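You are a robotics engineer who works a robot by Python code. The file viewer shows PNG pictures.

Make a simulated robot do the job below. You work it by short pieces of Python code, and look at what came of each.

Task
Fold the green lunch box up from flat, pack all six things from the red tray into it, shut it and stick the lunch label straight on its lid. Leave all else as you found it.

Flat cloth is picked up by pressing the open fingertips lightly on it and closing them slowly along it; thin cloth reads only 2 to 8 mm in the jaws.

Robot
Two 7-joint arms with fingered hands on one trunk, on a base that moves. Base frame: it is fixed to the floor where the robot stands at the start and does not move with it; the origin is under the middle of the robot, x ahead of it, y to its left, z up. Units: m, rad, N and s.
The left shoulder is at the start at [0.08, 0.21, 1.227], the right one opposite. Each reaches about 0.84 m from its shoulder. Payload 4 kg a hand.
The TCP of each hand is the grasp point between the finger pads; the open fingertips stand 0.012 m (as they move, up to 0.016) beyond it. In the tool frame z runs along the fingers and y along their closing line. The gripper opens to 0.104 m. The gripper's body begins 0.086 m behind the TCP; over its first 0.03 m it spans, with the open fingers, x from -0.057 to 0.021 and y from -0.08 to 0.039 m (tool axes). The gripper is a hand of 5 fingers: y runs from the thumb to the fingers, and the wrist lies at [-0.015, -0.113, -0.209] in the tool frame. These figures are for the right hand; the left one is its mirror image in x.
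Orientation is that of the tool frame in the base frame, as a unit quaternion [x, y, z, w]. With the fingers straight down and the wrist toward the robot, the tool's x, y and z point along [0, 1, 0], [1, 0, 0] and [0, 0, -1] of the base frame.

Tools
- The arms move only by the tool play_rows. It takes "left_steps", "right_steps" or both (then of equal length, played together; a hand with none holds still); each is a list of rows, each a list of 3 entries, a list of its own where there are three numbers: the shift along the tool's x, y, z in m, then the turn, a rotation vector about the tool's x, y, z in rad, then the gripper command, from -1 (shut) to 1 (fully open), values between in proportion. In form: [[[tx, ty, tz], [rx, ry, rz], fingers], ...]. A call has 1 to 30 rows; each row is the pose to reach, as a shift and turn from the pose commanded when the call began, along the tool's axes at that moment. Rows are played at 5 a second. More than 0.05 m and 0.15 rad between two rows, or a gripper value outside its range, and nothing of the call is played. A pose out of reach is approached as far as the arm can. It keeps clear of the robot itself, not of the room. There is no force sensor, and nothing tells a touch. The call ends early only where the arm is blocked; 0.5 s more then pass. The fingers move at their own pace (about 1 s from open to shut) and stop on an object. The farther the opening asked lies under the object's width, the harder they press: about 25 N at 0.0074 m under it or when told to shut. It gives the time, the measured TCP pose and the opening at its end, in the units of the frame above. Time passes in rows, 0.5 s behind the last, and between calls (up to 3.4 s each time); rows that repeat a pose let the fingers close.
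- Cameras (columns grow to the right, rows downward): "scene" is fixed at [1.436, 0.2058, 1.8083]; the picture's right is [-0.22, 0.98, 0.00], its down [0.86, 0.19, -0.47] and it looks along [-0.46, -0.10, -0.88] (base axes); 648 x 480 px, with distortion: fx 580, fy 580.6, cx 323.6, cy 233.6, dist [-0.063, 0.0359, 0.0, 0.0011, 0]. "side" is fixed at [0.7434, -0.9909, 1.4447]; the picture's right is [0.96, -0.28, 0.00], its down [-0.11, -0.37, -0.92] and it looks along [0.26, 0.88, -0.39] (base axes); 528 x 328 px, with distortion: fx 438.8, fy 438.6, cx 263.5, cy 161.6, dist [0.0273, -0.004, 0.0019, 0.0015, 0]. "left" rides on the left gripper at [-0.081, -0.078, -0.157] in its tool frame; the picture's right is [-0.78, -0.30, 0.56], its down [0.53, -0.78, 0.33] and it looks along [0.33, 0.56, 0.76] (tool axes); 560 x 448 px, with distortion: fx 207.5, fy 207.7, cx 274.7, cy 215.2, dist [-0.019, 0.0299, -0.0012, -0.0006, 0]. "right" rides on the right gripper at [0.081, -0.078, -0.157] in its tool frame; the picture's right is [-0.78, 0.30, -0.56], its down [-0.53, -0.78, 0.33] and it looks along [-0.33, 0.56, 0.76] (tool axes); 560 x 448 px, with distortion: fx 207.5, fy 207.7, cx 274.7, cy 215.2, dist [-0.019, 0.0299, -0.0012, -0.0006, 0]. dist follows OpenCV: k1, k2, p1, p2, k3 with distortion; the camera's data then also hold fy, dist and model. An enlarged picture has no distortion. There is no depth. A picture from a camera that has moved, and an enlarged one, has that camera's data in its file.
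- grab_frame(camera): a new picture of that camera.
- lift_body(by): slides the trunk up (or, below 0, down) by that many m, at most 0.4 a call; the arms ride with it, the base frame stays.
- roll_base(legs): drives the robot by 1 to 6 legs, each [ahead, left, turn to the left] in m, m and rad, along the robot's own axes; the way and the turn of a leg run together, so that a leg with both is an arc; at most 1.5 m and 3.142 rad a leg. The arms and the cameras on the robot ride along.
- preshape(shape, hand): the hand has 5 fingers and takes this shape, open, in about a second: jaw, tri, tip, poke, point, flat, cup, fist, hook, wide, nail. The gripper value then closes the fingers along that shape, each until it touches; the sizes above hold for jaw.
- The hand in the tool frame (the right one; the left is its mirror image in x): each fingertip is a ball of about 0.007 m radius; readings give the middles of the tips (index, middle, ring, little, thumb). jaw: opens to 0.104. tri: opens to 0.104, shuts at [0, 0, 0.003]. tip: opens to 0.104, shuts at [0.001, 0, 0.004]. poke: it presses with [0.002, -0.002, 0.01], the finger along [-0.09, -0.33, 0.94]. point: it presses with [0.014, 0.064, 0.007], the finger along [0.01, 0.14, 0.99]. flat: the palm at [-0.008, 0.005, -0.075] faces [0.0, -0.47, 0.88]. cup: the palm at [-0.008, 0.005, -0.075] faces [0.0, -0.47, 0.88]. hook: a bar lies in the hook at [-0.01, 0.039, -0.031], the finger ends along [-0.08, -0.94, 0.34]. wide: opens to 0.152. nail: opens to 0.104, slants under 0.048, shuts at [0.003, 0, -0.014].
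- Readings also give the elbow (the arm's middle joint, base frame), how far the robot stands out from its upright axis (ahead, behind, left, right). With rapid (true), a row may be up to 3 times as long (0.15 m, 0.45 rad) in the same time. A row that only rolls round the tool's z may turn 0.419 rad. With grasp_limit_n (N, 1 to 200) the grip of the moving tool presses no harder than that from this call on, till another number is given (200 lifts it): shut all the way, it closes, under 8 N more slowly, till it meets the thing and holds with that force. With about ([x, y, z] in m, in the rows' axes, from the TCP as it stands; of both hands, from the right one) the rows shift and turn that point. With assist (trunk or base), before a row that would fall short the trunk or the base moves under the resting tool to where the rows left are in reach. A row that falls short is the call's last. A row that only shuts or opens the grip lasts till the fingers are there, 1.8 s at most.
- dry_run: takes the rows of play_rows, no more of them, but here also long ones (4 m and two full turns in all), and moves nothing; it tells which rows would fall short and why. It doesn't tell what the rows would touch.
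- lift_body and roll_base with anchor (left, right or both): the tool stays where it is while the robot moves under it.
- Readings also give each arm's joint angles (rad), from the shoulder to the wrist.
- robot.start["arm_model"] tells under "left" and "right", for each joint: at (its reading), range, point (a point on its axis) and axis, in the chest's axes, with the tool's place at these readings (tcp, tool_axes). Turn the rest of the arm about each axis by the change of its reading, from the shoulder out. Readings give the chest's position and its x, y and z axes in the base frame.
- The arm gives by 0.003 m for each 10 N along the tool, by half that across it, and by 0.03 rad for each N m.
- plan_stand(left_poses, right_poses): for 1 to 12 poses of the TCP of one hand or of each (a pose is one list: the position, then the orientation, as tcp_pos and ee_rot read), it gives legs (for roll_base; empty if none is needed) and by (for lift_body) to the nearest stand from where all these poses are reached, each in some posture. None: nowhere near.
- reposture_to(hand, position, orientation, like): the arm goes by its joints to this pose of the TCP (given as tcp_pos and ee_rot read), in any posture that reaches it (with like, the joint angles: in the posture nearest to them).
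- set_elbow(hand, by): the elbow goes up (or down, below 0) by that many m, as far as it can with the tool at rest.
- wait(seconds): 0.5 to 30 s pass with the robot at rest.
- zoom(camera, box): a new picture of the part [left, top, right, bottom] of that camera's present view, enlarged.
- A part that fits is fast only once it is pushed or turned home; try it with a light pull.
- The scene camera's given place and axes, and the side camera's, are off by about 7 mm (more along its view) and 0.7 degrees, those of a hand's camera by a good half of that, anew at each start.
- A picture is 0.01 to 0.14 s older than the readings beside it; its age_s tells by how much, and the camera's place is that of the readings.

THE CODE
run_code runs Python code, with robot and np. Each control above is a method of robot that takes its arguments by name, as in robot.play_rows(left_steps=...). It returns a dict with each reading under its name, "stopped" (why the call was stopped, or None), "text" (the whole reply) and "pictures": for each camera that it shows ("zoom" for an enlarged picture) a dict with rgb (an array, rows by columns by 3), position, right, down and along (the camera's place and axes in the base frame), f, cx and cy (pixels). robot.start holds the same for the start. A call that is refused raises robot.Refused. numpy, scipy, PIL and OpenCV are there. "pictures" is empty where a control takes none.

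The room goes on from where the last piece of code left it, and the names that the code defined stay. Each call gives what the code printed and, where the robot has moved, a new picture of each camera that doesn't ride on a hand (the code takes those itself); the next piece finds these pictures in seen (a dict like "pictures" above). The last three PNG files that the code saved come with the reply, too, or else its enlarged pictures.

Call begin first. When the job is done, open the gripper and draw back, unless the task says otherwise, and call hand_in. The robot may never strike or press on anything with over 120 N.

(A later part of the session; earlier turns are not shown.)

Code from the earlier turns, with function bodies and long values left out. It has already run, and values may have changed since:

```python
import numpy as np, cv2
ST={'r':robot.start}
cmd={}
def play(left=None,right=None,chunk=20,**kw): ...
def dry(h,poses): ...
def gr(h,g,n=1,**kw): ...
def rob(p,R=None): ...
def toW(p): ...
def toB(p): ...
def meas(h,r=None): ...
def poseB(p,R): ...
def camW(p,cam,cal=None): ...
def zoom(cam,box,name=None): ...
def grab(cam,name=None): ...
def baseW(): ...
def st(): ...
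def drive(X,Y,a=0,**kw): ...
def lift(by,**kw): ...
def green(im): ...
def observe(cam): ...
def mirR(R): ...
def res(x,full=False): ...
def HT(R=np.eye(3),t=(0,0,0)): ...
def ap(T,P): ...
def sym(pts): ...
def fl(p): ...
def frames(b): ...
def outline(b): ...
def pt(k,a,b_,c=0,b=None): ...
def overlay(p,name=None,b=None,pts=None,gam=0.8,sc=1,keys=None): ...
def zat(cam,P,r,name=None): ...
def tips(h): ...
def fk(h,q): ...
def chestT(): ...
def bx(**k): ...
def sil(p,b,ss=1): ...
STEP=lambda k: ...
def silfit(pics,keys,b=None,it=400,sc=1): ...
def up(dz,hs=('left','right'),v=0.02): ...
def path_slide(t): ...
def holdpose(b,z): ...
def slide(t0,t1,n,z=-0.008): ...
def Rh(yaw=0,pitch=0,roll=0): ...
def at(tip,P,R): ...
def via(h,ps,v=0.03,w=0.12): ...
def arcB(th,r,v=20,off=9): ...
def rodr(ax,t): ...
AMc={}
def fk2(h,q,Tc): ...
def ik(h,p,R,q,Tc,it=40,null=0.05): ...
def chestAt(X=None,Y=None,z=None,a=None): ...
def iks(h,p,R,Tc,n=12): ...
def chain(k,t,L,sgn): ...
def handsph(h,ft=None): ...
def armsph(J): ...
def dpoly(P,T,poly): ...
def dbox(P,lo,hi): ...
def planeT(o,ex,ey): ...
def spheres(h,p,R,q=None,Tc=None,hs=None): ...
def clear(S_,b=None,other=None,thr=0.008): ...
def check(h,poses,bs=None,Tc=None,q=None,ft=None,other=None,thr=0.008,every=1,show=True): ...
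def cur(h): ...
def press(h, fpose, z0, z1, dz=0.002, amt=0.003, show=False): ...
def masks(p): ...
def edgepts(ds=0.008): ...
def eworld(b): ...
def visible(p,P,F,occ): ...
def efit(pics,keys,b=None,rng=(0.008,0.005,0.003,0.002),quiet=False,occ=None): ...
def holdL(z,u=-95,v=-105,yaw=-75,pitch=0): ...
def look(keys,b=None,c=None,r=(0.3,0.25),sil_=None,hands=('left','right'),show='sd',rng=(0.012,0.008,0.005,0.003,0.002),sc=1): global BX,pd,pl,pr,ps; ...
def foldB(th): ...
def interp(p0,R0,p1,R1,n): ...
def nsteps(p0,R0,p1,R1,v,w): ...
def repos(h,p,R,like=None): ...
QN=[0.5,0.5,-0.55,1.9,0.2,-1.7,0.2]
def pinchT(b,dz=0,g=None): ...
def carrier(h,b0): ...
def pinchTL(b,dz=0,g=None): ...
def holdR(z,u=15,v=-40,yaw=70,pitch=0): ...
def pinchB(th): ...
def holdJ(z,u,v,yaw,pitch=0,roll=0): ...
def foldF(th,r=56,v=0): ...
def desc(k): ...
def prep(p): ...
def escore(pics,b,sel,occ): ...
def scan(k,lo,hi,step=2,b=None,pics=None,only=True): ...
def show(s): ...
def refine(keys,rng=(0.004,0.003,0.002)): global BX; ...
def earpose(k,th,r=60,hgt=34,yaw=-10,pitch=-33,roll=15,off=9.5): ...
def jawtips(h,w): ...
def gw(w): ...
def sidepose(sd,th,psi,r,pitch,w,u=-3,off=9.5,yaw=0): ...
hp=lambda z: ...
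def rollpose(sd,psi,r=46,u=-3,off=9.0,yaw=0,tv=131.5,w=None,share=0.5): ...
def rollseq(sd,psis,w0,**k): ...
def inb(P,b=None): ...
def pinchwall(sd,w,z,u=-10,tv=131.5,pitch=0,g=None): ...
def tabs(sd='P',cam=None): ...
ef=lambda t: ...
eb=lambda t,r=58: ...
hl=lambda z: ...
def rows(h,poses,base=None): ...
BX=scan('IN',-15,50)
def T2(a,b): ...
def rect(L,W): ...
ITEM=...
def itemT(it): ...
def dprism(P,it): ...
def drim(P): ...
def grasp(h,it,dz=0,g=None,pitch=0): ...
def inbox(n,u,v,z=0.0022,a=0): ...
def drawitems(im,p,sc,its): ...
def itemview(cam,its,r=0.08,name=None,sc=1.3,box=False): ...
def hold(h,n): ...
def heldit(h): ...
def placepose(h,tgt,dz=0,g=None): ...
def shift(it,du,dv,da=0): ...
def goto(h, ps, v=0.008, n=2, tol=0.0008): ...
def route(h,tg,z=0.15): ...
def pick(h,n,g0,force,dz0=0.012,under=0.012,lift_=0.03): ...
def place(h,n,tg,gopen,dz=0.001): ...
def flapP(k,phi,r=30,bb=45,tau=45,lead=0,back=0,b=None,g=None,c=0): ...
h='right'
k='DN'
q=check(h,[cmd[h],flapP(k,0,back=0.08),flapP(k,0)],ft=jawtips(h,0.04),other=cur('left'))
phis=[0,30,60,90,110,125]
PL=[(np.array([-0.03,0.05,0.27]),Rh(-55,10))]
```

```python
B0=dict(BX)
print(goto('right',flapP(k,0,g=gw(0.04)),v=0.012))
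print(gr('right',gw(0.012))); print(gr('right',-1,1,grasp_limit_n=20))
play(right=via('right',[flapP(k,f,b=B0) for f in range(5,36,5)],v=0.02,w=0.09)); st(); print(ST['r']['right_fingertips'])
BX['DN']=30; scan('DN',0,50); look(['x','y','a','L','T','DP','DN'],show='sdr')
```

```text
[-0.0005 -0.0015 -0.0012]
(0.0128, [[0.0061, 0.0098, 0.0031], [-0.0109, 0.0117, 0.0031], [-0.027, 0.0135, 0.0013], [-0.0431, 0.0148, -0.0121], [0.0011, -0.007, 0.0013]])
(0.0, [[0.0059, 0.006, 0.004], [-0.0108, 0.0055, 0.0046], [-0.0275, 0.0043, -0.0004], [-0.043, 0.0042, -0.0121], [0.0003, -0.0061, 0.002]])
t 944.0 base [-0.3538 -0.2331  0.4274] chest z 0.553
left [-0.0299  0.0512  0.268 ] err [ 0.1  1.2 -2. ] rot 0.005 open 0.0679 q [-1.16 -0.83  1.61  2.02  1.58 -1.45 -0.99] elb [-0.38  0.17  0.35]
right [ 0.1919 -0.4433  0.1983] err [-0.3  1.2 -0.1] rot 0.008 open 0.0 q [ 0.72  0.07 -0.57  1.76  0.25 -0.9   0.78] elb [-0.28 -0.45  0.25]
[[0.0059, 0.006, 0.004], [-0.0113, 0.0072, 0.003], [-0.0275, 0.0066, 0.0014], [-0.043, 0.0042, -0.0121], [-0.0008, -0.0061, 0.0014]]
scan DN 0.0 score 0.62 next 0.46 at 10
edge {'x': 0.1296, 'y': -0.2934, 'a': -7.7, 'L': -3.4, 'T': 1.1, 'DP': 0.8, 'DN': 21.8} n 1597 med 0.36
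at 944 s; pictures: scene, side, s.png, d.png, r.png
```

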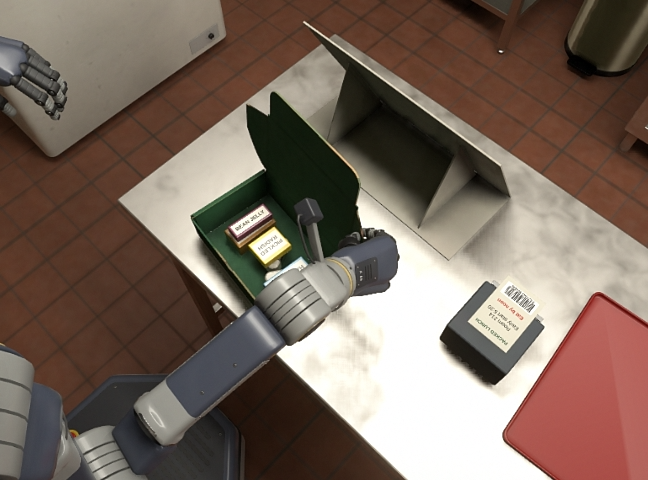

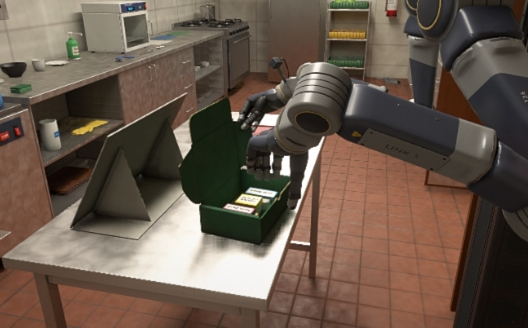

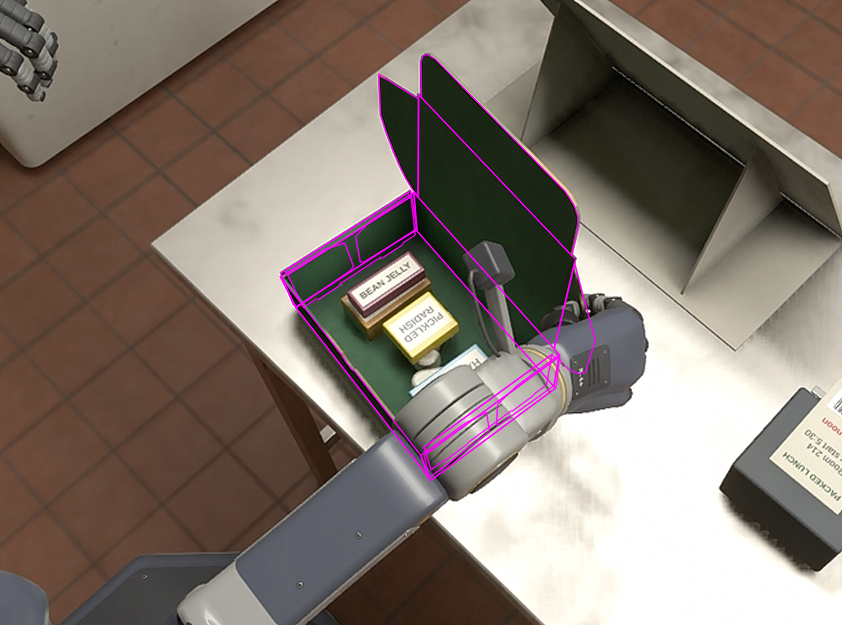

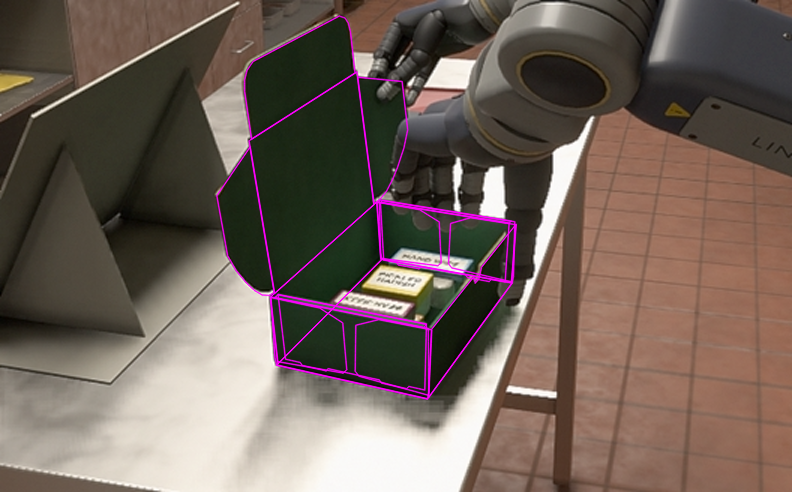

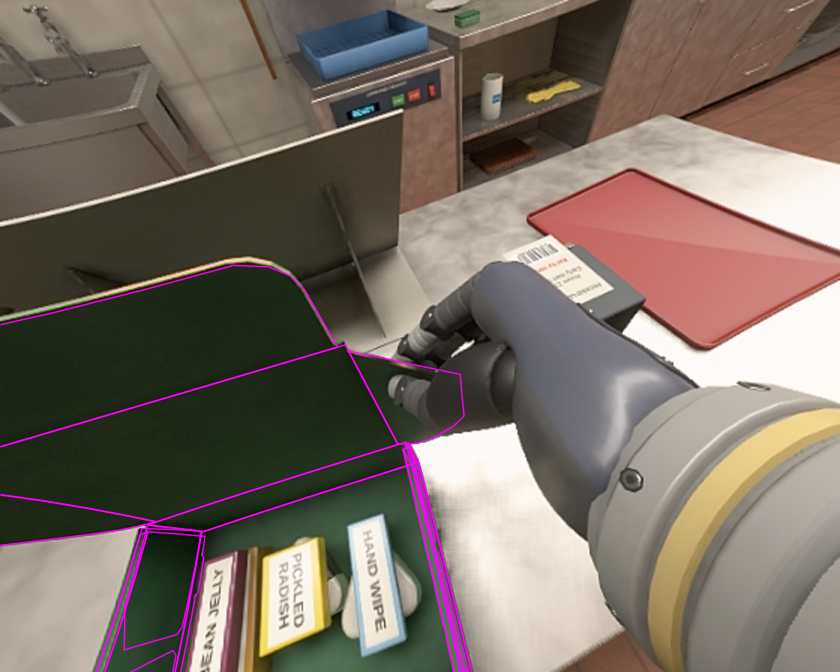

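```python
print(QN)
def boxitems():
    for n,(u,v,z) in BOXI.items(): ITEM[n]=inbox(n,u,v,z)
BOXI={'plum':(-15,-64.5,0.0022),'salmon':(3,0,0.0022),'tea':(1,62,0.0022),'wipe':(-7,-65,0.031),'jelly':(3,63,0.0352),'radish':(2,-2,0.031)}
boxitems()
for yaw in (-90,90):
    P=pt('base',-30,118.7,60); p,R=at([0,0,0.003],P,Rh(BX['a']+yaw))
    for m,q,e in iks('left',p,R,chestT())[:6]: print(yaw,m,np.round(q,1),np.round(e,2),clear(spheres('left',p,R,q,chestT(),handsph('left',jawtips('left',0.025))),other=cur('right')))
```

```text
[0.5, 0.5, -0.55, 1.9, 0.2, -1.7, 0.2]
-90 0.39 [ 0.4  1.2 -2.2  1.  -0.7  0.7  1.5] [-0.02  0.1   0.46] {'thumb-OP': 6, 'index-IP': 7, 'middle-IP': 7}
-90 0.76 [ 0.5  1.  -1.8  1.  -1.2  0.9  1.7] [-0.06  0.12  0.4 ] {'thumb-OP': 6, 'index-IP': 7, 'middle-IP': 7}
-90 0.66 [ 0.3  0.6 -0.8  1.   1.1 -1.3 -1.5] [-0.14  0.04  0.3 ] {'thumb-OP': 6, 'index-IP': 7, 'middle-IP': 7}
-90 0.55 [ 0.1  0.5 -0.4  1.   0.8 -1.5 -1.6] [-0.15  0.    0.28] {'thumb-OP': 6, 'index-IP': 7, 'middle-IP': 7}
-90 0.64 [ 0.3  0.6 -0.8  1.   1.  -1.4 -1.5] [-0.14  0.04  0.29] {'thumb-OP': 6, 'index-IP': 7, 'middle-IP': 7}
-90 0.44 [-0.3  0.5  0.3  1.   0.5 -1.6 -1.7] [-0.15 -0.06  0.28] {'thumb-OP': 6, 'index-IP': 7, 'middle-IP': 7}
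90 0.27 [-0.7  0.6  0.1  0.9 -0.6 -1.7  2. ] [-0.16 -0.11  0.29] {'index-OP': 6, 'middle-OP': 6, 'ring-OP': 7, 'thumb-IP': 7}
90 0.3 [-1.   1.3  2.3  0.9  0.6  1.  -1.1] [-0.14 -0.28  0.48] {'index-OP': 6, 'middle-OP': 6, 'ring-OP': 7, 'thumb-IP': 7}
90 0.18 [-0.2  0.7 -0.8  0.9  0.  -1.8  2.3] [-0.1  -0.05  0.31] {'index-OP': 6, 'middle-OP': 6, 'ring-OP': 7, 'thumb-IP': 7}
90 0.55 [-1.1  0.8  1.2  0.9  1.8  1.5 -1.3] [-0.2  -0.21  0.33] {'index-OP': 6, 'middle-OP': 6, 'ring-OP': 7, 'thumb-IP': 7}
90 0.26 [-0.6  0.6  0.   0.9 -0.6 -1.7  2. ] [-0.16 -0.11  0.29] {'index-OP': 6, 'middle-OP': 6, 'ring-OP': 7, 'thumb-IP': 7}
90 0.17 [-0.3  1.3 -2.4  0.9 -1.5  1.4 -0.4] [ 0.01 -0.09  0.49] {'index-OP': 6, 'middle-OP': 6, 'ring-OP': 7, 'thumb-IP': 7}
at 944 s; pictures: none, as the robot has not moved
```

```python
def wallP(z,w=0.03,u=-30,g=None):
    P=pt('base',u,118.7); P[2]=z; p,R=at([0,0,0.003],P,Rh(BX['a']-90)); return (p,R,gw(w) if g is None else g)
PL=[(np.array([0.06,-0.02,0.2]),Rh(-85),gw(0.03)),wallP(0.12),wallP(0.06)]
check('left',[cmd['left']]+PL,ft=jawtips('left',0.03),other=cur('right'))
print(dry('left',PL))
```

```text
0 [-0.03  0.05  0.27]  q [-1.2 -0.8  1.6  2.   1.6 -1.5 -1. ] elb [-0.38  0.17  0.34] {}
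1 [ 0.06 -0.02  0.2 ] IKERR 0.029 q [-1.8 -1.   1.6  1.6  1.6 -1.3 -1.2] elb [-0.23  0.22  0.39] {}
2 [ 0.116 -0.172  0.123] IKERR 0.225 q [-1.8 -0.4  1.8  1.5  1.  -1.5 -1.1] elb [-0.27  0.09  0.27] {}
3 [ 0.116 -0.172  0.063] IKERR 0.216 q [-1.8 -0.3  1.8  1.3  0.9 -1.4 -1.3] elb [-0.27  0.06  0.26] {}
left hand would fall short: row 1, 2, 3 (row 1: joint 1 at its end (1 is at the shoulder); short by 0.011 m and 0.052 rad; another posture of the arm reaches the last pose; with assist the robot looks for a place from which the rows are in reach)
left fingertips at the last pose, as now bent (base frame): [[0.978, -0.076, 0.907], [0.965, -0.065, 0.907], [0.953, -0.055, 0.911], [0.943, -0.044, 0.924], [0.922, -0.137, 0.908]]
at 944 s; pictures: scene, side
```

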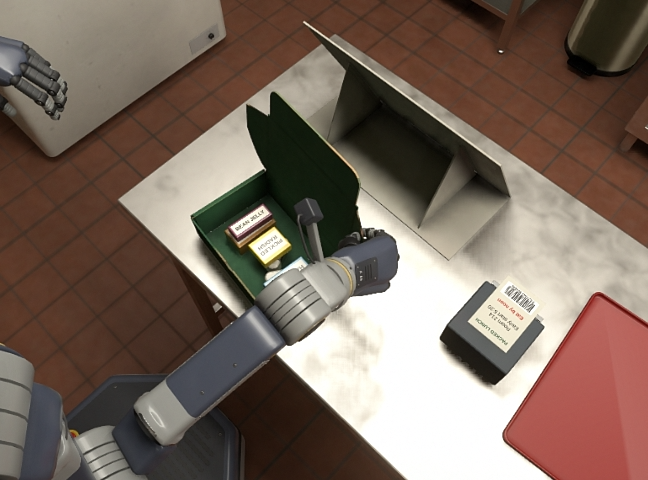

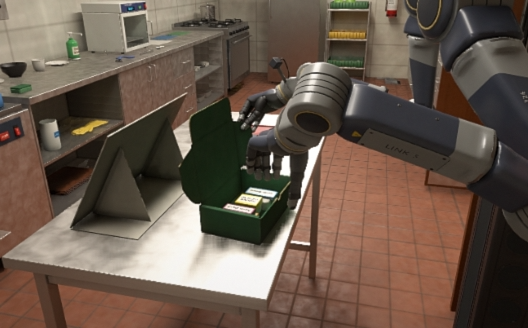

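```python
def swing(h,p,R,like,n=8):
    Tc=chestT(); q0=np.array(ST['r'][h+'_joint angles']); q1,e=ik(h,p,R,np.array(like,float),Tc); print(np.round(q1,2),e)
    o=cur('right' if h=='left' else 'left')
    for t in np.linspace(0,1,n):
        q=q0+(q1-q0)*t; f=fk2(h,q,Tc); print(np.round(f[0],2),'elb',np.round(f[2][3],2),clear(spheres(h,f[0],f[1],q,Tc),other=o))
    return q1
pT=np.array([0.04,0.08,0.24]); RT=Rh(-65)
q1=swing('left',pT,RT,[0.9,0.5,-0.6,1.7,1.0,-1.7,-1.2])
```

```text
[ 1.08  0.5  -0.58  1.69  1.02 -1.97 -1.21] 6.049056789677135e-05
[-0.03  0.05  0.27] elb [-0.39  0.17  0.35] {}
[-0.08  0.01  0.21] elb [-0.41  0.1   0.31] {}
[-0.08 -0.05  0.19] elb [-0.41  0.03  0.29] {}
[-0.05 -0.1   0.2 ] elb [-0.37 -0.02  0.27] {}
[-0.01 -0.11  0.22] elb [-0.31 -0.03  0.25] {}
[ 0.03 -0.08  0.24] elb [-0.26 -0.02  0.25] {}
[ 0.05 -0.01  0.25] elb [-0.23  0.03  0.26] {}
[0.04 0.08 0.24] elb [-0.23  0.1   0.28] {}
at 944 s; pictures: none, as the robot has not moved
```

```python
r=repos('left',pT,RT,q1); st()
PL=[(np.array([0.09,-0.08,0.17]),Rh(-90),gw(0.03)),wallP(0.11)]
check('left',[cmd['left']]+PL+[wallP(0.06)],ft=jawtips('left',0.03),other=cur('right'))
play(left=via('left',PL,v=0.025))
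look(['x','y','a','L','T','DP','DN'],show='sl'); boxitems(); st()
```

```text
t 948.6 base [-0.3538 -0.2331  0.4274] chest z 0.552
left [0.0411 0.0791 0.2396] err [0. 0. 0.] rot 0.0 open 0.0679 q [ 1.09  0.5  -0.58  1.7   1.02 -1.98 -1.22] elb [-0.23  0.09  0.28]
right [ 0.1924 -0.4435  0.1983] err [0. 0. 0.] rot 0.0 open 0.0 q [ 0.72  0.07 -0.57  1.76  0.25 -0.91  0.78] elb [-0.28 -0.45  0.25]
0 [0.041 0.079 0.24 ]  q [ 1.1  0.5 -0.6  1.7  1.  -2.  -1.2] elb [-0.23  0.1   0.28] {}
1 [ 0.09 -0.08  0.17]  q [ 0.5  0.5 -0.4  1.5  0.9 -1.8 -1.4] elb [-0.18  0.03  0.27] {}
2 [ 0.116 -0.172  0.113]  q [ 0.1  0.5 -0.4  1.1  0.8 -1.6 -1.5] elb [-0.15  0.    0.28] {}
3 [ 0.116 -0.172  0.063]  q [ 0.1  0.5 -0.4  1.   0.8 -1.5 -1.6] elb [-0.15  0.    0.28] {}
edge {'x': 0.1294, 'y': -0.2935, 'a': -7.7, 'L': -4.0, 'T': 0.4, 'DP': 0.2, 'DN': 27.2} n 1271 med 0.3
t 951.7 base [-0.3538 -0.2331  0.4274] chest z 0.551
left [ 0.1159 -0.1721  0.1125] err [ 0.2 -0.4 -0.5] rot 0.008 open 0.0291 q [ 0.4   0.61 -0.86  1.17  1.08 -1.45 -1.36] elb [-0.13  0.05  0.3 ]
right [ 0.1928 -0.4438  0.1988] err [ 0.4 -0.3  0.5] rot 0.002 open 0.0 q [ 0.72  0.07 -0.57  1.76  0.25 -0.91  0.78] elb [-0.28 -0.45  0.25]
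at 952 s; pictures: scene, side, s.png, l.png
```

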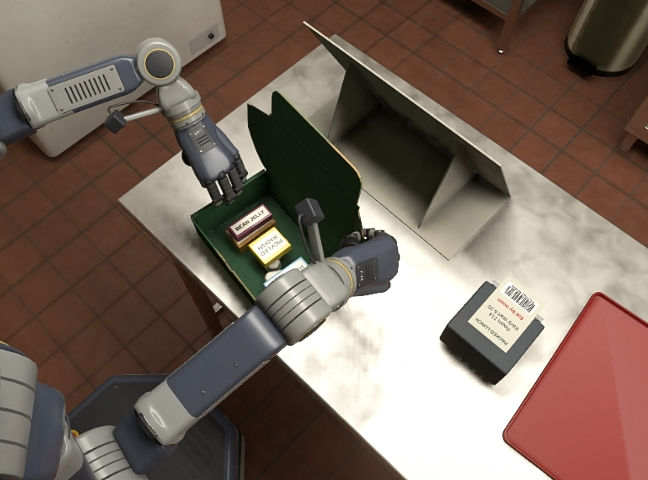

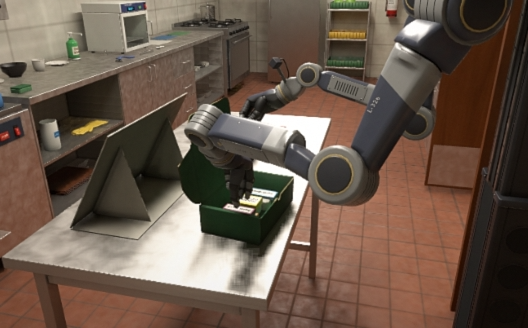

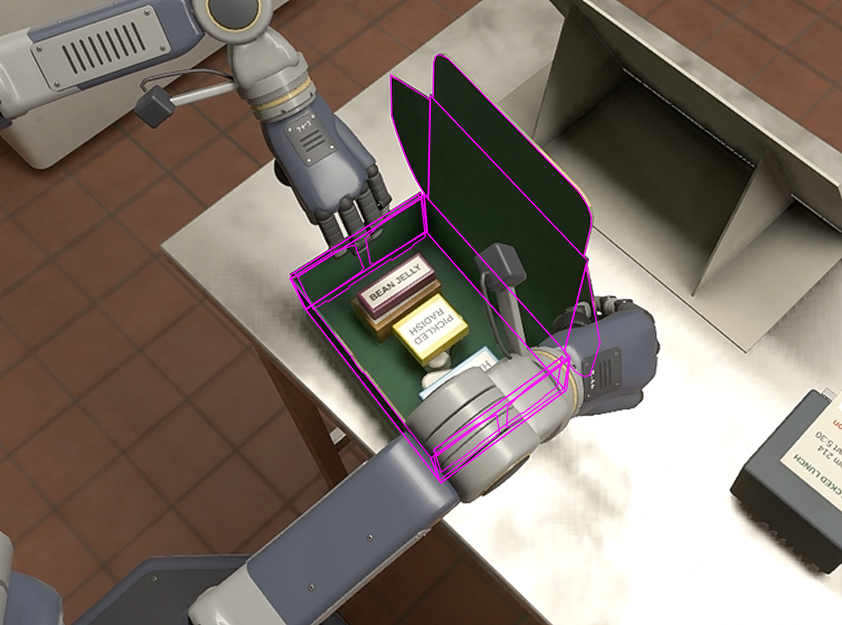

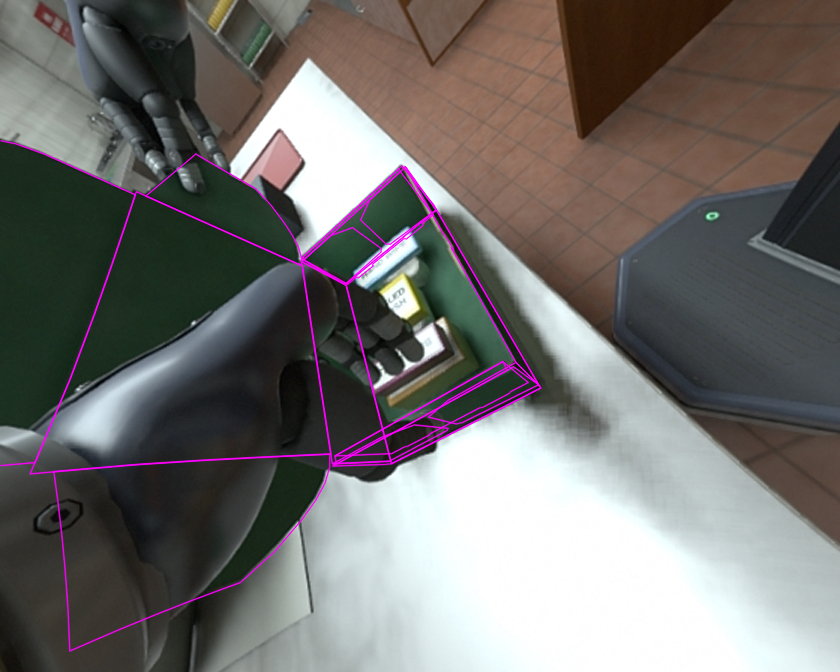

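```python
print(goto('left',wallP(0.062),v=0.012,n=1)); print(gr('left',gw(0.014))); print(gr('left',gw(-0.002),1,grasp_limit_n=14))
def about(k,pose,dphi,b=None):
    b=dict(b or BX); F0=frames(b)[k]; b[k]+=dphi; M=frames(b)[k]@np.linalg.inv(F0)@HT(pose[1],pose[0]); return (M[:3,3],M[:3,:3])
def inpanel(k,P,b=None): return np.round(ap(np.linalg.inv(frames(b or BX)[k]),P)*1000,1)
print(inpanel('DN',tips('right')))
p0=cmd['right']; B1=dict(BX)
P=[about('DN',p0,d,B1) for d in range(5,41,5)]
check('right',[about('DN',p0,d,B1) for d in (0,40,80,95)],bs=[bx(DN=B1['DN']+d) for d in (0,40,80,95)],other=cur('left'))
play(right=via('right',P,v=0.02,w=0.09)); st()
BX['DN']+=40; look(['x','y','a','L','DN'],show='slr')
```

```text
[-0.0012 -0.0017 -0.0008]
(0.0147, [[-0.006, 0.0119, 0.003], [0.0113, 0.0138, 0.004], [0.027, 0.0137, -0.0004], [0.0411, 0.0169, -0.012], [0.0002, -0.0127, 0.0025]])
(0.0054, [[-0.0063, 0.0069, 0.0026], [0.0111, 0.0066, 0.0037], [0.0272, 0.0065, 0.0015], [0.0432, 0.0064, -0.0118], [-0.0009, -0.0129, 0.0033]])
[[27.9 47.5 -5.8]
 [37.  37.5 -6.6]
 [50.4 28.  -8. ]
 [69.5 24.7 -3.3]
 [28.5 44.8  5.4]]
0 [ 0.192 -0.443  0.198]  q [ 0.7  0.1 -0.6  1.7  0.2 -0.9  0.8] elb [-0.27 -0.46  0.25] {'index-DN': -3, 'middle-DN': -3, 'ring-DN': -1, 'little-DN': -3, 'thumb-DN': -3}
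1 [ 0.18  -0.426  0.2  ]  q [ 0.4  0.2 -0.8  1.7 -0.7 -1.4  2.1] elb [-0.24 -0.47  0.25] {'index-DN': -3, 'middle-DN': -3, 'ring-DN': -1, 'little-DN': -3, 'thumb-DN': -3}
2 [ 0.182 -0.405  0.2  ]  q [-0.4  0.6 -0.2  1.1 -0.9 -2.   2.6] elb [-0.13 -0.39  0.29] {'index-DN': -3, 'middle-DN': -3, 'ring-DN': -1, 'little-DN': -3, 'thumb-DN': -3}
3 [ 0.186 -0.398  0.2  ]  q [-0.6  0.8  0.3  0.7 -1.2 -2.   2.8] elb [-0.11 -0.32  0.34] {'thumb-L': 7, 'index-DN': -3, 'middle-DN': -3, 'ring-DN': -1, 'little-DN': -3, 'thumb-DN': -3}
t 958.2 base [-0.3538 -0.2331  0.4274] chest z 0.551
left [ 0.1144 -0.1735  0.0646] err [-1.9 -0.5  0.2] rot 0.005 open 0.0039 q [ 0.36  0.58 -0.86  1.02  1.08 -1.35 -1.48] elb [-0.14  0.05  0.29]
right [ 0.1809 -0.4268  0.1998] err [ 0.8 -0.6 -0.2] rot 0.002 open 0.0 q [ 0.39  0.18 -0.84  1.7  -0.72 -1.4   2.07] elb [-0.24 -0.47  0.25]
edge {'x': 0.1311, 'y': -0.2922, 'a': -7.6, 'L': -3.4, 'DN': 66.1} n 1054 med 0.32
at 958 s; pictures: scene, side, s.png, l.png, r.png
```

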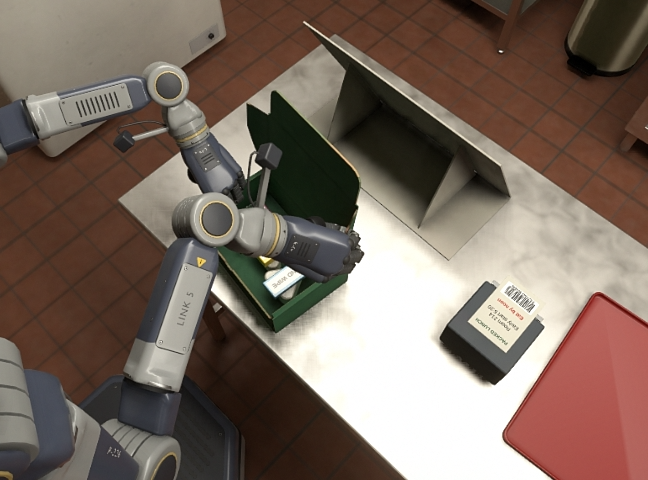

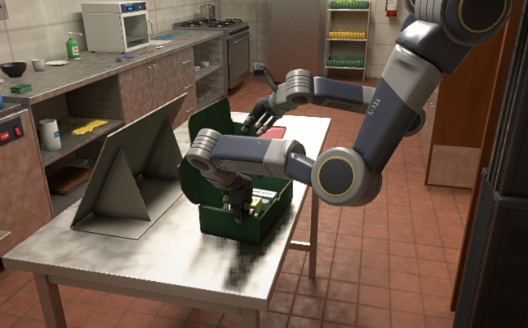

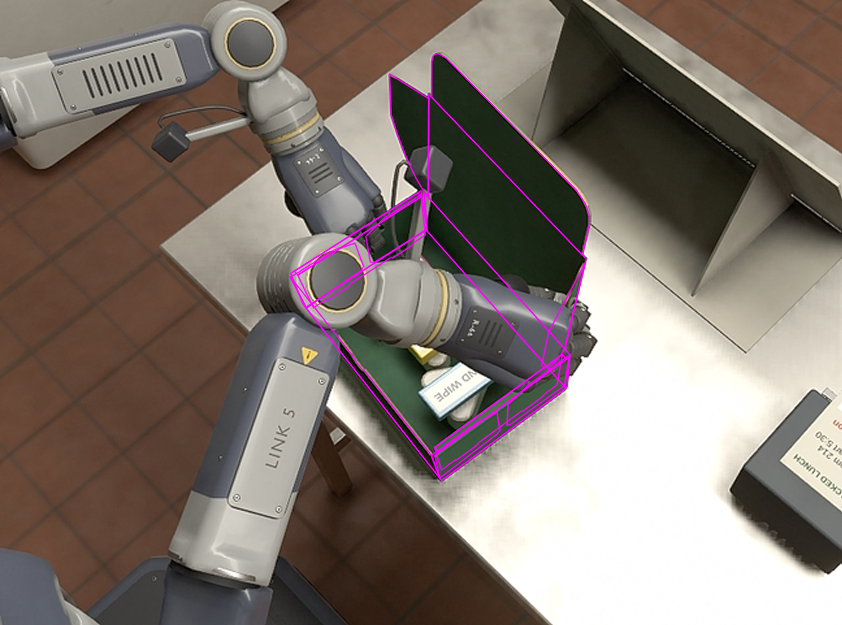

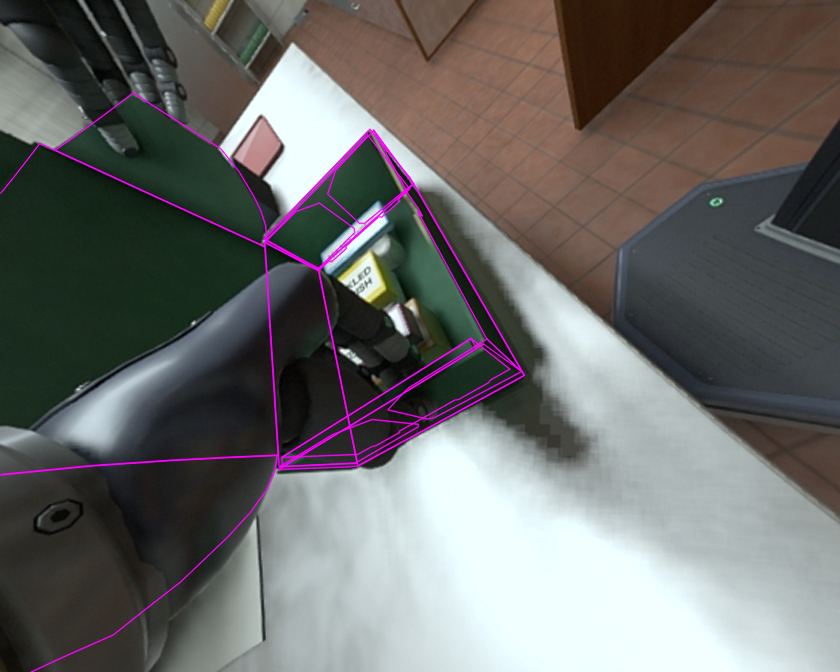

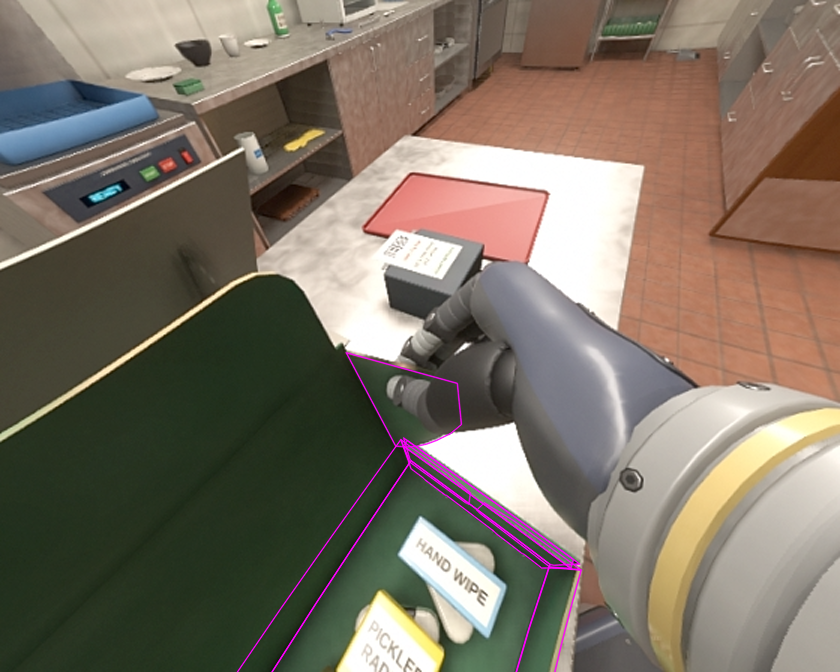

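```python
p0=cmd['right']; B1=dict(BX)
P=[about('DN',p0,d,B1) for d in (7,14,21,28,35,42)]
ok=play(right=via('right',P,v=0.02,w=0.09)); st()
BX['DN']+=42; look(['x','y','a','L','DN'],show='l')
P=[about('DN',p0,d,B1) for d in (35,28,21,14,7)]
ok=play(right=via('right',P,v=0.02,w=0.1)); gr('right',gw(0.035))
BX['DN']=73; look(['x','y','a','L','DN'],show='sr'); print(inpanel('DN',tips('right')))
```

```text
t 961.0 base [-0.3538 -0.2331  0.4274] chest z 0.551
left [ 0.1145 -0.1731  0.0645] err [-1.8 -0.1  0.1] rot 0.007 open 0.0038 q [ 0.36  0.58 -0.86  1.03  1.08 -1.35 -1.48] elb [-0.14  0.05  0.29]
right [ 0.1799 -0.4017  0.2005] err [-1.2  1.5  0.3] rot 0.008 open 0.0 q [-0.38  0.62 -0.26  1.05 -0.83 -2.02  2.66] elb [-0.13 -0.39  0.3 ]
edge {'x': 0.1319, 'y': -0.2914, 'a': -7.2, 'L': -2.4, 'DN': 104.8} n 1015 med 0.33
edge {'x': 0.1313, 'y': -0.2922, 'a': -7.4, 'L': -1.2, 'DN': 65.9} n 1062 med 0.32
[[ 27.1  51.1 -24.5]
 [ 39.6  38.7 -21.9]
 [ 53.9  30.1 -19.9]
 [ 73.   29.  -17.7]
 [ 21.1  45.1  24.5]]
at 965 s; pictures: scene, side, l.png, s.png, r.png
```

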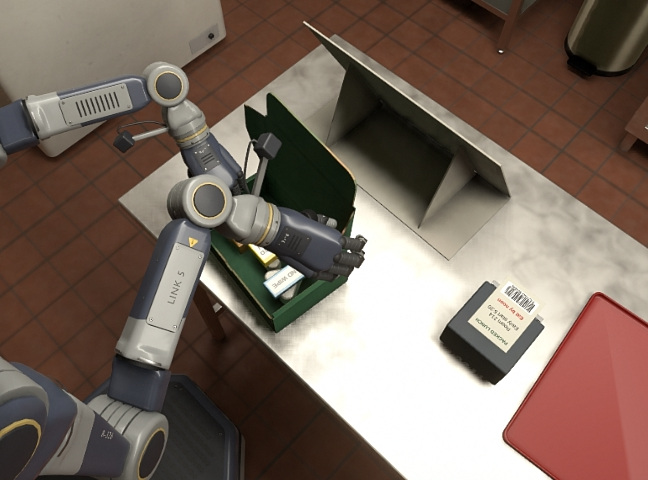

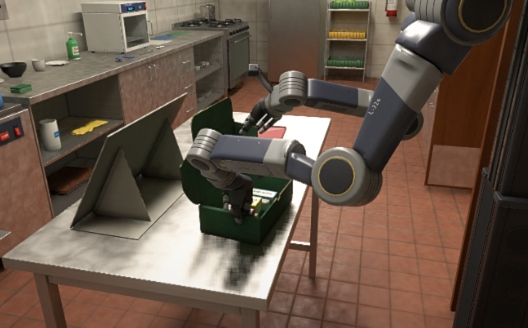

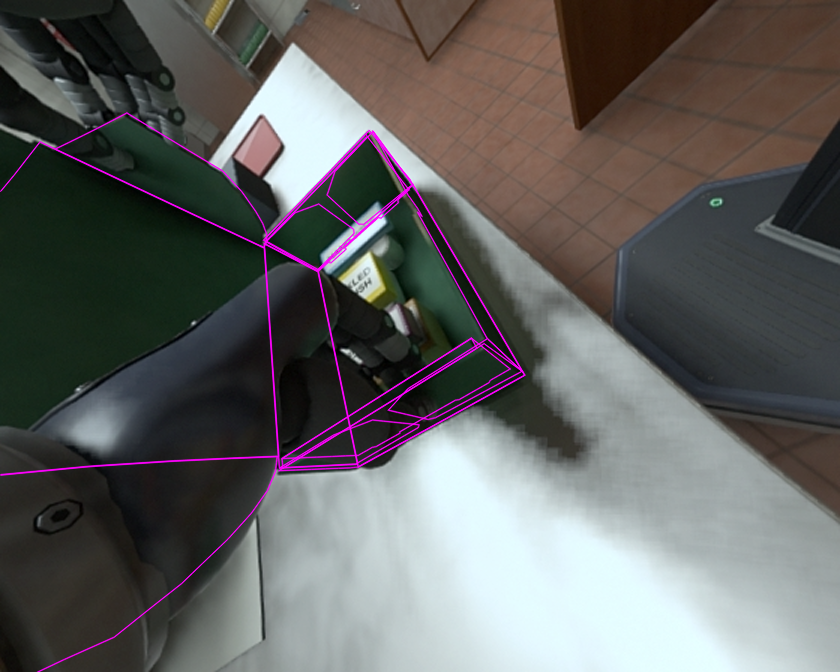

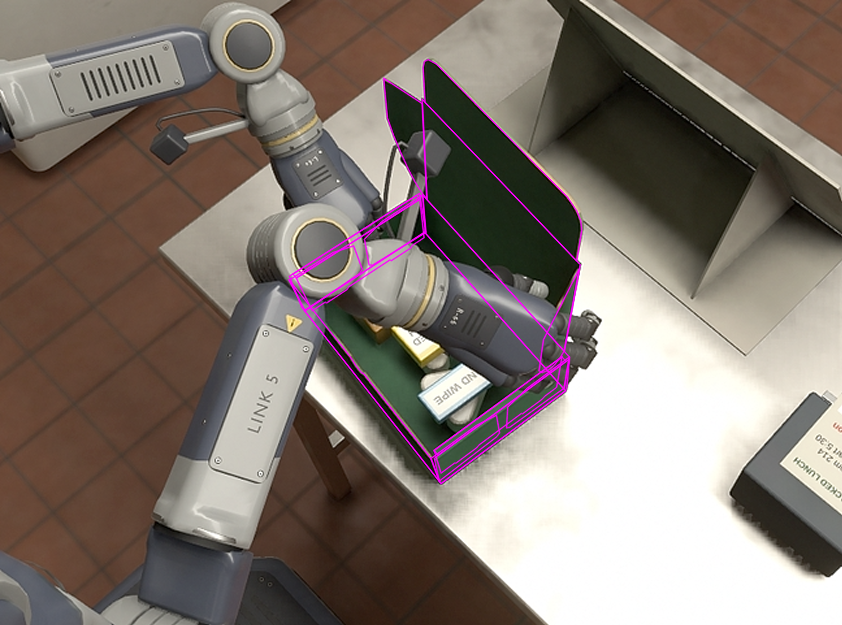

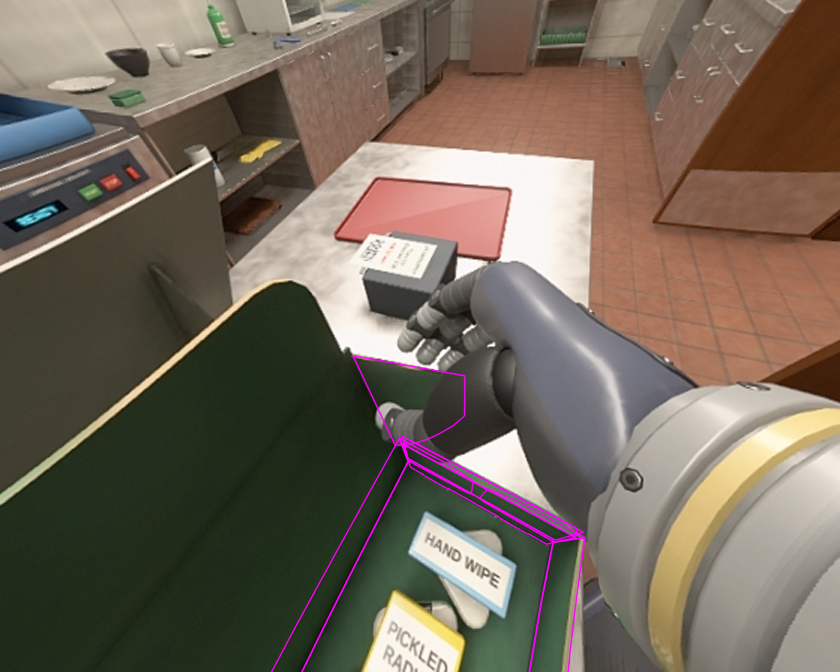

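```python
p,R=cmd['right']; PR=[(p-R[:,2]*0.07,R)]
gr('left',gw(0.03))
play(right=via('right',PR,v=0.02),left=via('left',[wallP(0.125)],v=0.015))
def wallN(z,w=0.03,u=-48,g=None):
    P=pt('base',u,-118.7); P[2]=z; p,R=at([0,0,0.003],P,Rh(BX['a']+90)); return (p,R,gw(w) if g is None else g)
PR=[(np.array([0.08,-0.47,0.26]),Rh(-30)),(np.array([0.04,-0.47,0.21]),Rh(30)),(np.array([0.04,-0.44,0.17]),Rh(82))]
PL=[(np.array([0.10,-0.07,0.2]),Rh(-60))]
check('right',[cmd['right']]+PR,other=cur('left')); check('left',[cmd['left']]+PL)
for Y in (-0.30,-0.34):
    Tc=chestAt(X=-0.35,Y=Y); k='DP'; print(Y)
    q=check('left',[flapP(k,0,back=0.08),flapP(k,0)],ft=jawtips('left',0.04),Tc=Tc,q=np.array(QN))
    phis=[60,90,110]
    check('left',[flapP(k,f) for f in phis],bs=False,ft=jawtips('left',0.002),Tc=Tc,q=q)
    check('right',[wallN(0.14),wallN(0.062)],ft=jawtips('right',0.03),Tc=Tc,q=np.array([0.4,0.6,-0.86,1.17,1.08,-1.45,-1.36]))
```

```text
0 [ 0.133 -0.423  0.253]  q [-0.3  0.1 -0.2  1.9 -0.9 -1.6  2. ] elb [-0.25 -0.44  0.25] {}
1 [ 0.08 -0.47  0.26]  q [-0.   0.2 -0.1  2.1 -0.3 -1.7  0.4] elb [-0.23 -0.44  0.25] {}
2 [ 0.04 -0.47  0.21]  q [ 0.3  0.   0.1  2.1  0.5 -1.7 -0.8] elb [-0.28 -0.44  0.25] {}
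3 [ 0.04 -0.44  0.17]  q [ 0.5  0.3 -0.2  1.7  0.7 -1.9 -1.5] elb [-0.22 -0.48  0.26] {}
0 [ 0.117 -0.171  0.128]  q [ 0.4  0.6 -0.9  1.2  1.1 -1.5 -1.3] elb [-0.13  0.06  0.3 ] {}
1 [ 0.1  -0.07  0.2 ]  q [ 0.8  0.4 -0.8  1.7  0.9 -1.6 -0.8] elb [-0.21  0.07  0.27] {}
-0.3
0 [ 0.25  -0.105  0.254]  q [ 0.5  0.7 -0.3  1.1  1.  -1.4 -0.1] elb [-0.11  0.    0.31] {}
1 [ 0.239 -0.161  0.197]  q [ 0.4  0.6 -0.3  1.1  1.  -1.2 -0.1] elb [-0.14 -0.02  0.29] {}
0 [ 0.21  -0.173  0.199]  q [ 0.1  0.2 -0.4  1.7 -0.4 -1.   1.6] elb [-0.25 -0.08  0.25] {}
1 [ 0.203 -0.188  0.2  ]  q [-0.2  0.4 -0.4  1.5 -0.7 -1.6  2.3] elb [-0.18 -0.1   0.26] {}
2 [ 0.204 -0.199  0.199]  q [-0.4  0.6 -0.3  1.1 -0.8 -1.8  2.6] elb [-0.14 -0.15  0.29] {}
0 [ 0.068 -0.404  0.143]  q [ 0.7  0.4 -0.9  1.6  0.9 -1.6 -1.2] elb [-0.21 -0.58  0.27] {}
1 [ 0.068 -0.404  0.065]  q [ 0.8  0.3 -0.9  1.4  0.9 -1.4 -1.3] elb [-0.23 -0.57  0.26] {}
-0.34
0 [ 0.25  -0.105  0.254]  q [ 0.5  0.8 -0.2  1.   1.  -1.4 -0.1] elb [-0.11 -0.03  0.32] {}
1 [ 0.239 -0.161  0.197]  q [ 0.5  0.6 -0.3  1.1  1.  -1.3 -0.1] elb [-0.13 -0.05  0.3 ] {}
0 [ 0.21  -0.173  0.199]  q [ 0.2  0.1 -0.4  1.7 -0.3 -1.   1.4] elb [-0.26 -0.12  0.25] {}
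1 [ 0.203 -0.188  0.2  ]  q [-0.1  0.3 -0.5  1.5 -0.7 -1.5  2.2] elb [-0.2  -0.13  0.26] {}
2 [ 0.204 -0.199  0.199]  q [-0.3  0.5 -0.4  1.2 -0.8 -1.8  2.5] elb [-0.15 -0.16  0.28] {}
0 [ 0.068 -0.404  0.143]  q [ 0.6  0.4 -0.9  1.6  0.9 -1.5 -1.1] elb [-0.2  -0.62  0.27] {}
1 [ 0.068 -0.404  0.065]  q [ 0.6  0.3 -0.9  1.4  0.9 -1.3 -1.2] elb [-0.22 -0.61  0.26] {}
at 968 s; pictures: scene, side
```

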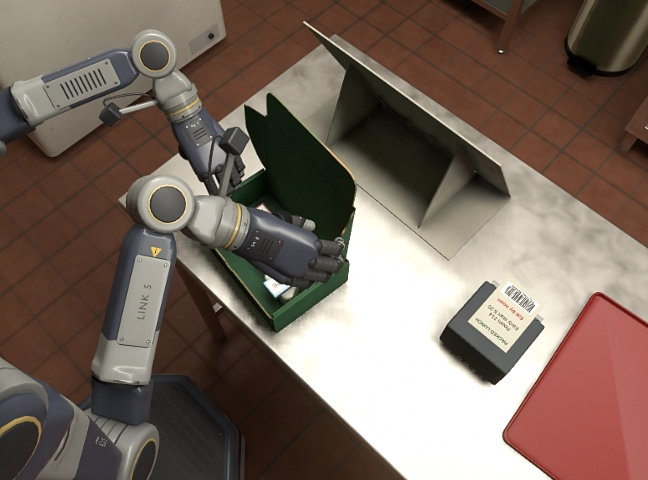

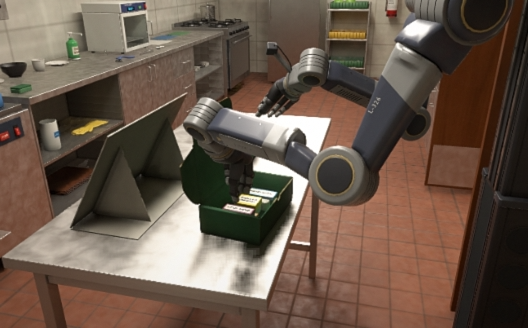

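```python
PR=[(np.array([0.10,-0.48,0.26]),Rh(-30),gw(0.03)),(np.array([0.09,-0.47,0.22]),Rh(30),gw(0.03))]
PL=[(np.array([0.11,-0.09,0.2]),Rh(-60),gw(0.04)),(np.array([0.13,0.03,0.24]),Rh(-20,0,-15),gw(0.04))]
check('left',[cmd['left']]+PL)
play(right=via('right',PR,v=0.03),left=via('left',PL,v=0.03))
drive(-0.35,-0.32)
look(['x','y','a','L','T','DP','DN'],show='s'); boxitems(); k='DP'
PL=[flapP(k,0,back=0.10,g=gw(0.04)),flapP(k,0,back=0.05,g=gw(0.04))]; PR=[wallN(0.15),wallN(0.11)]
check('left',[cmd['left']]+PL,ft=jawtips('left',0.04)); check('right',[cmd['right']]+PR+[wallN(0.062)],ft=jawtips('right',0.03))
```

```text
0 [ 0.117 -0.171  0.128]  q [ 0.4  0.6 -0.9  1.2  1.1 -1.5 -1.3] elb [-0.13  0.06  0.3 ] {}
1 [ 0.11 -0.09  0.2 ]  q [ 0.8  0.5 -0.8  1.7  0.8 -1.5 -0.8] elb [-0.2   0.07  0.28] {}
2 [0.13 0.03 0.24]  q [ 0.9  0.5 -0.7  1.7  0.9 -1.6 -0.3] elb [-0.21  0.09  0.28] {}
base [-0.3508 -0.3241 -0.031 ] [0.554, 0.27, 0.416, 0.361]
edge {'x': 0.1304, 'y': -0.2913, 'a': -7.5, 'L': -1.9, 'T': 2.5, 'DP': 0.9, 'DN': 66.9} n 2105 med 0.33
0 [ 0.134 -0.063  0.241]  q [ 0.9  0.5 -0.5  1.7  0.8 -1.6 -0.4] elb [-0.2  -0.01  0.28] {}
1 [ 0.255 -0.091  0.268]  q [ 0.6  0.8 -0.4  1.   1.1 -1.4 -0.1] elb [-0.11  0.01  0.33] {}
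2 [ 0.247 -0.125  0.233]  q [ 0.6  0.7 -0.5  1.1  1.1 -1.3 -0.1] elb [-0.12 -0.    0.31] {}
0 [ 0.091 -0.562  0.22 ]  q [ 0.3  0.2  0.   1.9  0.5 -1.7 -0.7] elb [-0.23 -0.55  0.25] {}
1 [ 0.067 -0.403  0.153]  q [ 0.1  0.3 -0.2  1.6  0.7 -1.7 -1.2] elb [-0.21 -0.55  0.26] {}
2 [ 0.067 -0.403  0.113]  q [ 0.2  0.2 -0.2  1.5  0.7 -1.6 -1.3] elb [-0.22 -0.55  0.25] {}
3 [ 0.067 -0.403  0.065]  q [ 0.2  0.2 -0.3  1.4  0.7 -1.4 -1.4] elb [-0.23 -0.55  0.25] {}
at 974 s; pictures: scene, side, s.png
```

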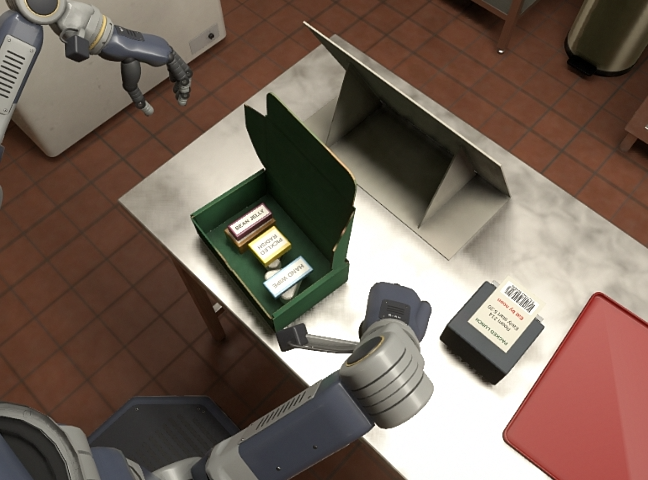

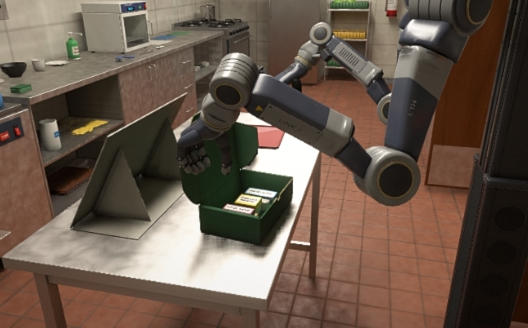

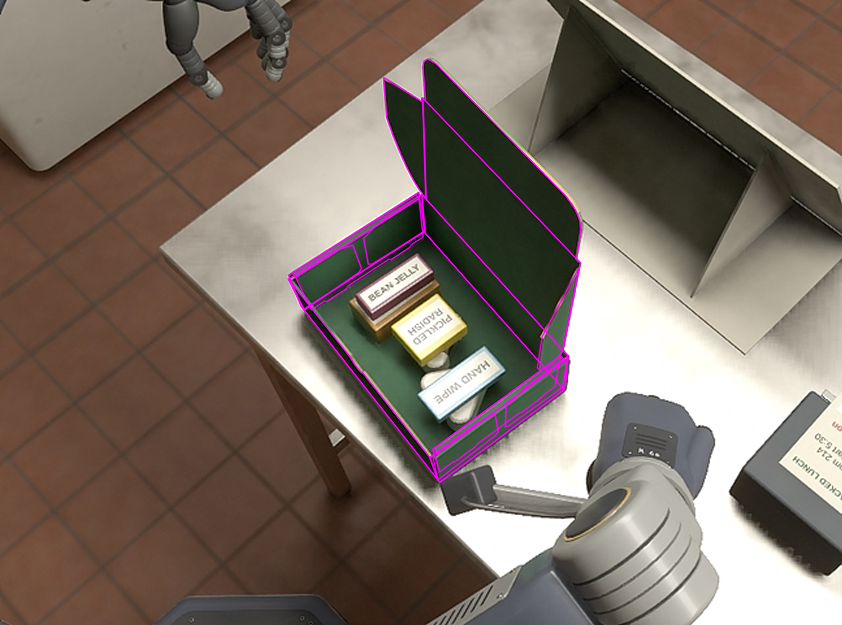

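```python
def checkall(h,P,thr=0.012,**kw):
    Q=via(h,P,v=0.02,w=0.12); Tc=kw.pop('Tc',None); Tc=chestT() if Tc is None else Tc; q=np.array(ST['r'][h+'_joint angles']); hs=handsph(h,kw.get('ft')); worst={}; rg=AMc[h][3]; mg=9; em=0
    for ps in Q:
        q,e=ik(h,ps[0],ps[1],q,Tc); em=max(em,e); mg=min(mg,np.minimum(q-rg[:,0],rg[:,1]-q).min())
        for k_,v in clear(spheres(h,ps[0],ps[1],q,Tc,hs),kw.get('b'),kw.get('other'),thr).items(): worst[k_]=min(worst.get(k_,99),v)
    print(h,'rows',len(Q),'ikerr %.3f'%em,'margin %.2f'%mg,'q',np.round(q,1),worst)
PR=[(np.array([0.05,-0.50,0.17]),Rh(75)),wallN(0.125),wallN(0.11)]
checkall('right',PR+[wallN(0.062)],ft=jawtips('right',0.03)); checkall('left',PL,ft=jawtips('left',0.04))
play(right=via('right',PR,v=0.025),left=via('left',PL,v=0.025))
look(['x','y','a','L','T','DP','DN'],show='slr'); st()
```

```text
right rows 17 ikerr 0.000 margin 0.17 q [ 0.2  0.2 -0.4  1.4  0.7 -1.4 -1.4] {'thumb-ON': 9, 'index-SN': 10, 'middle-SN': 10, 'ring-SN': 11, 'thumb-SN': 9, 'index-IN': 9, 'middle-IN': 10, 'ring-IN': 11, 'thumb-FN': 11}
left rows 10 ikerr 0.000 margin 0.42 q [ 0.6  0.7 -0.5  1.1  1.2 -1.3 -0.1] {}
edge {'x': 0.1304, 'y': -0.2921, 'a': -7.5, 'L': -2.0, 'T': 2.3, 'DP': 0.8, 'DN': 64.7} n 1613 med 0.32
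t 977.7 base [-0.3509 -0.3238 -0.031 ] chest z 0.551
left [ 0.2471 -0.1236  0.2311] err [-0.3  1.8 -1.5] rot 0.008 open 0.0372 q [ 0.54  0.69 -0.34  1.08  1.06 -1.36 -0.09] elb [-0.12 -0.01  0.31]
right [ 0.0653 -0.4027  0.1129] err [-2.1  0.1 -0.1] rot 0.003 open 0.0299 q [ 0.1   0.21 -0.17  1.53  0.66 -1.58 -1.31] elb [-0.23 -0.54  0.25]
at 978 s; pictures: scene, side, s.png, l.png, r.png
```

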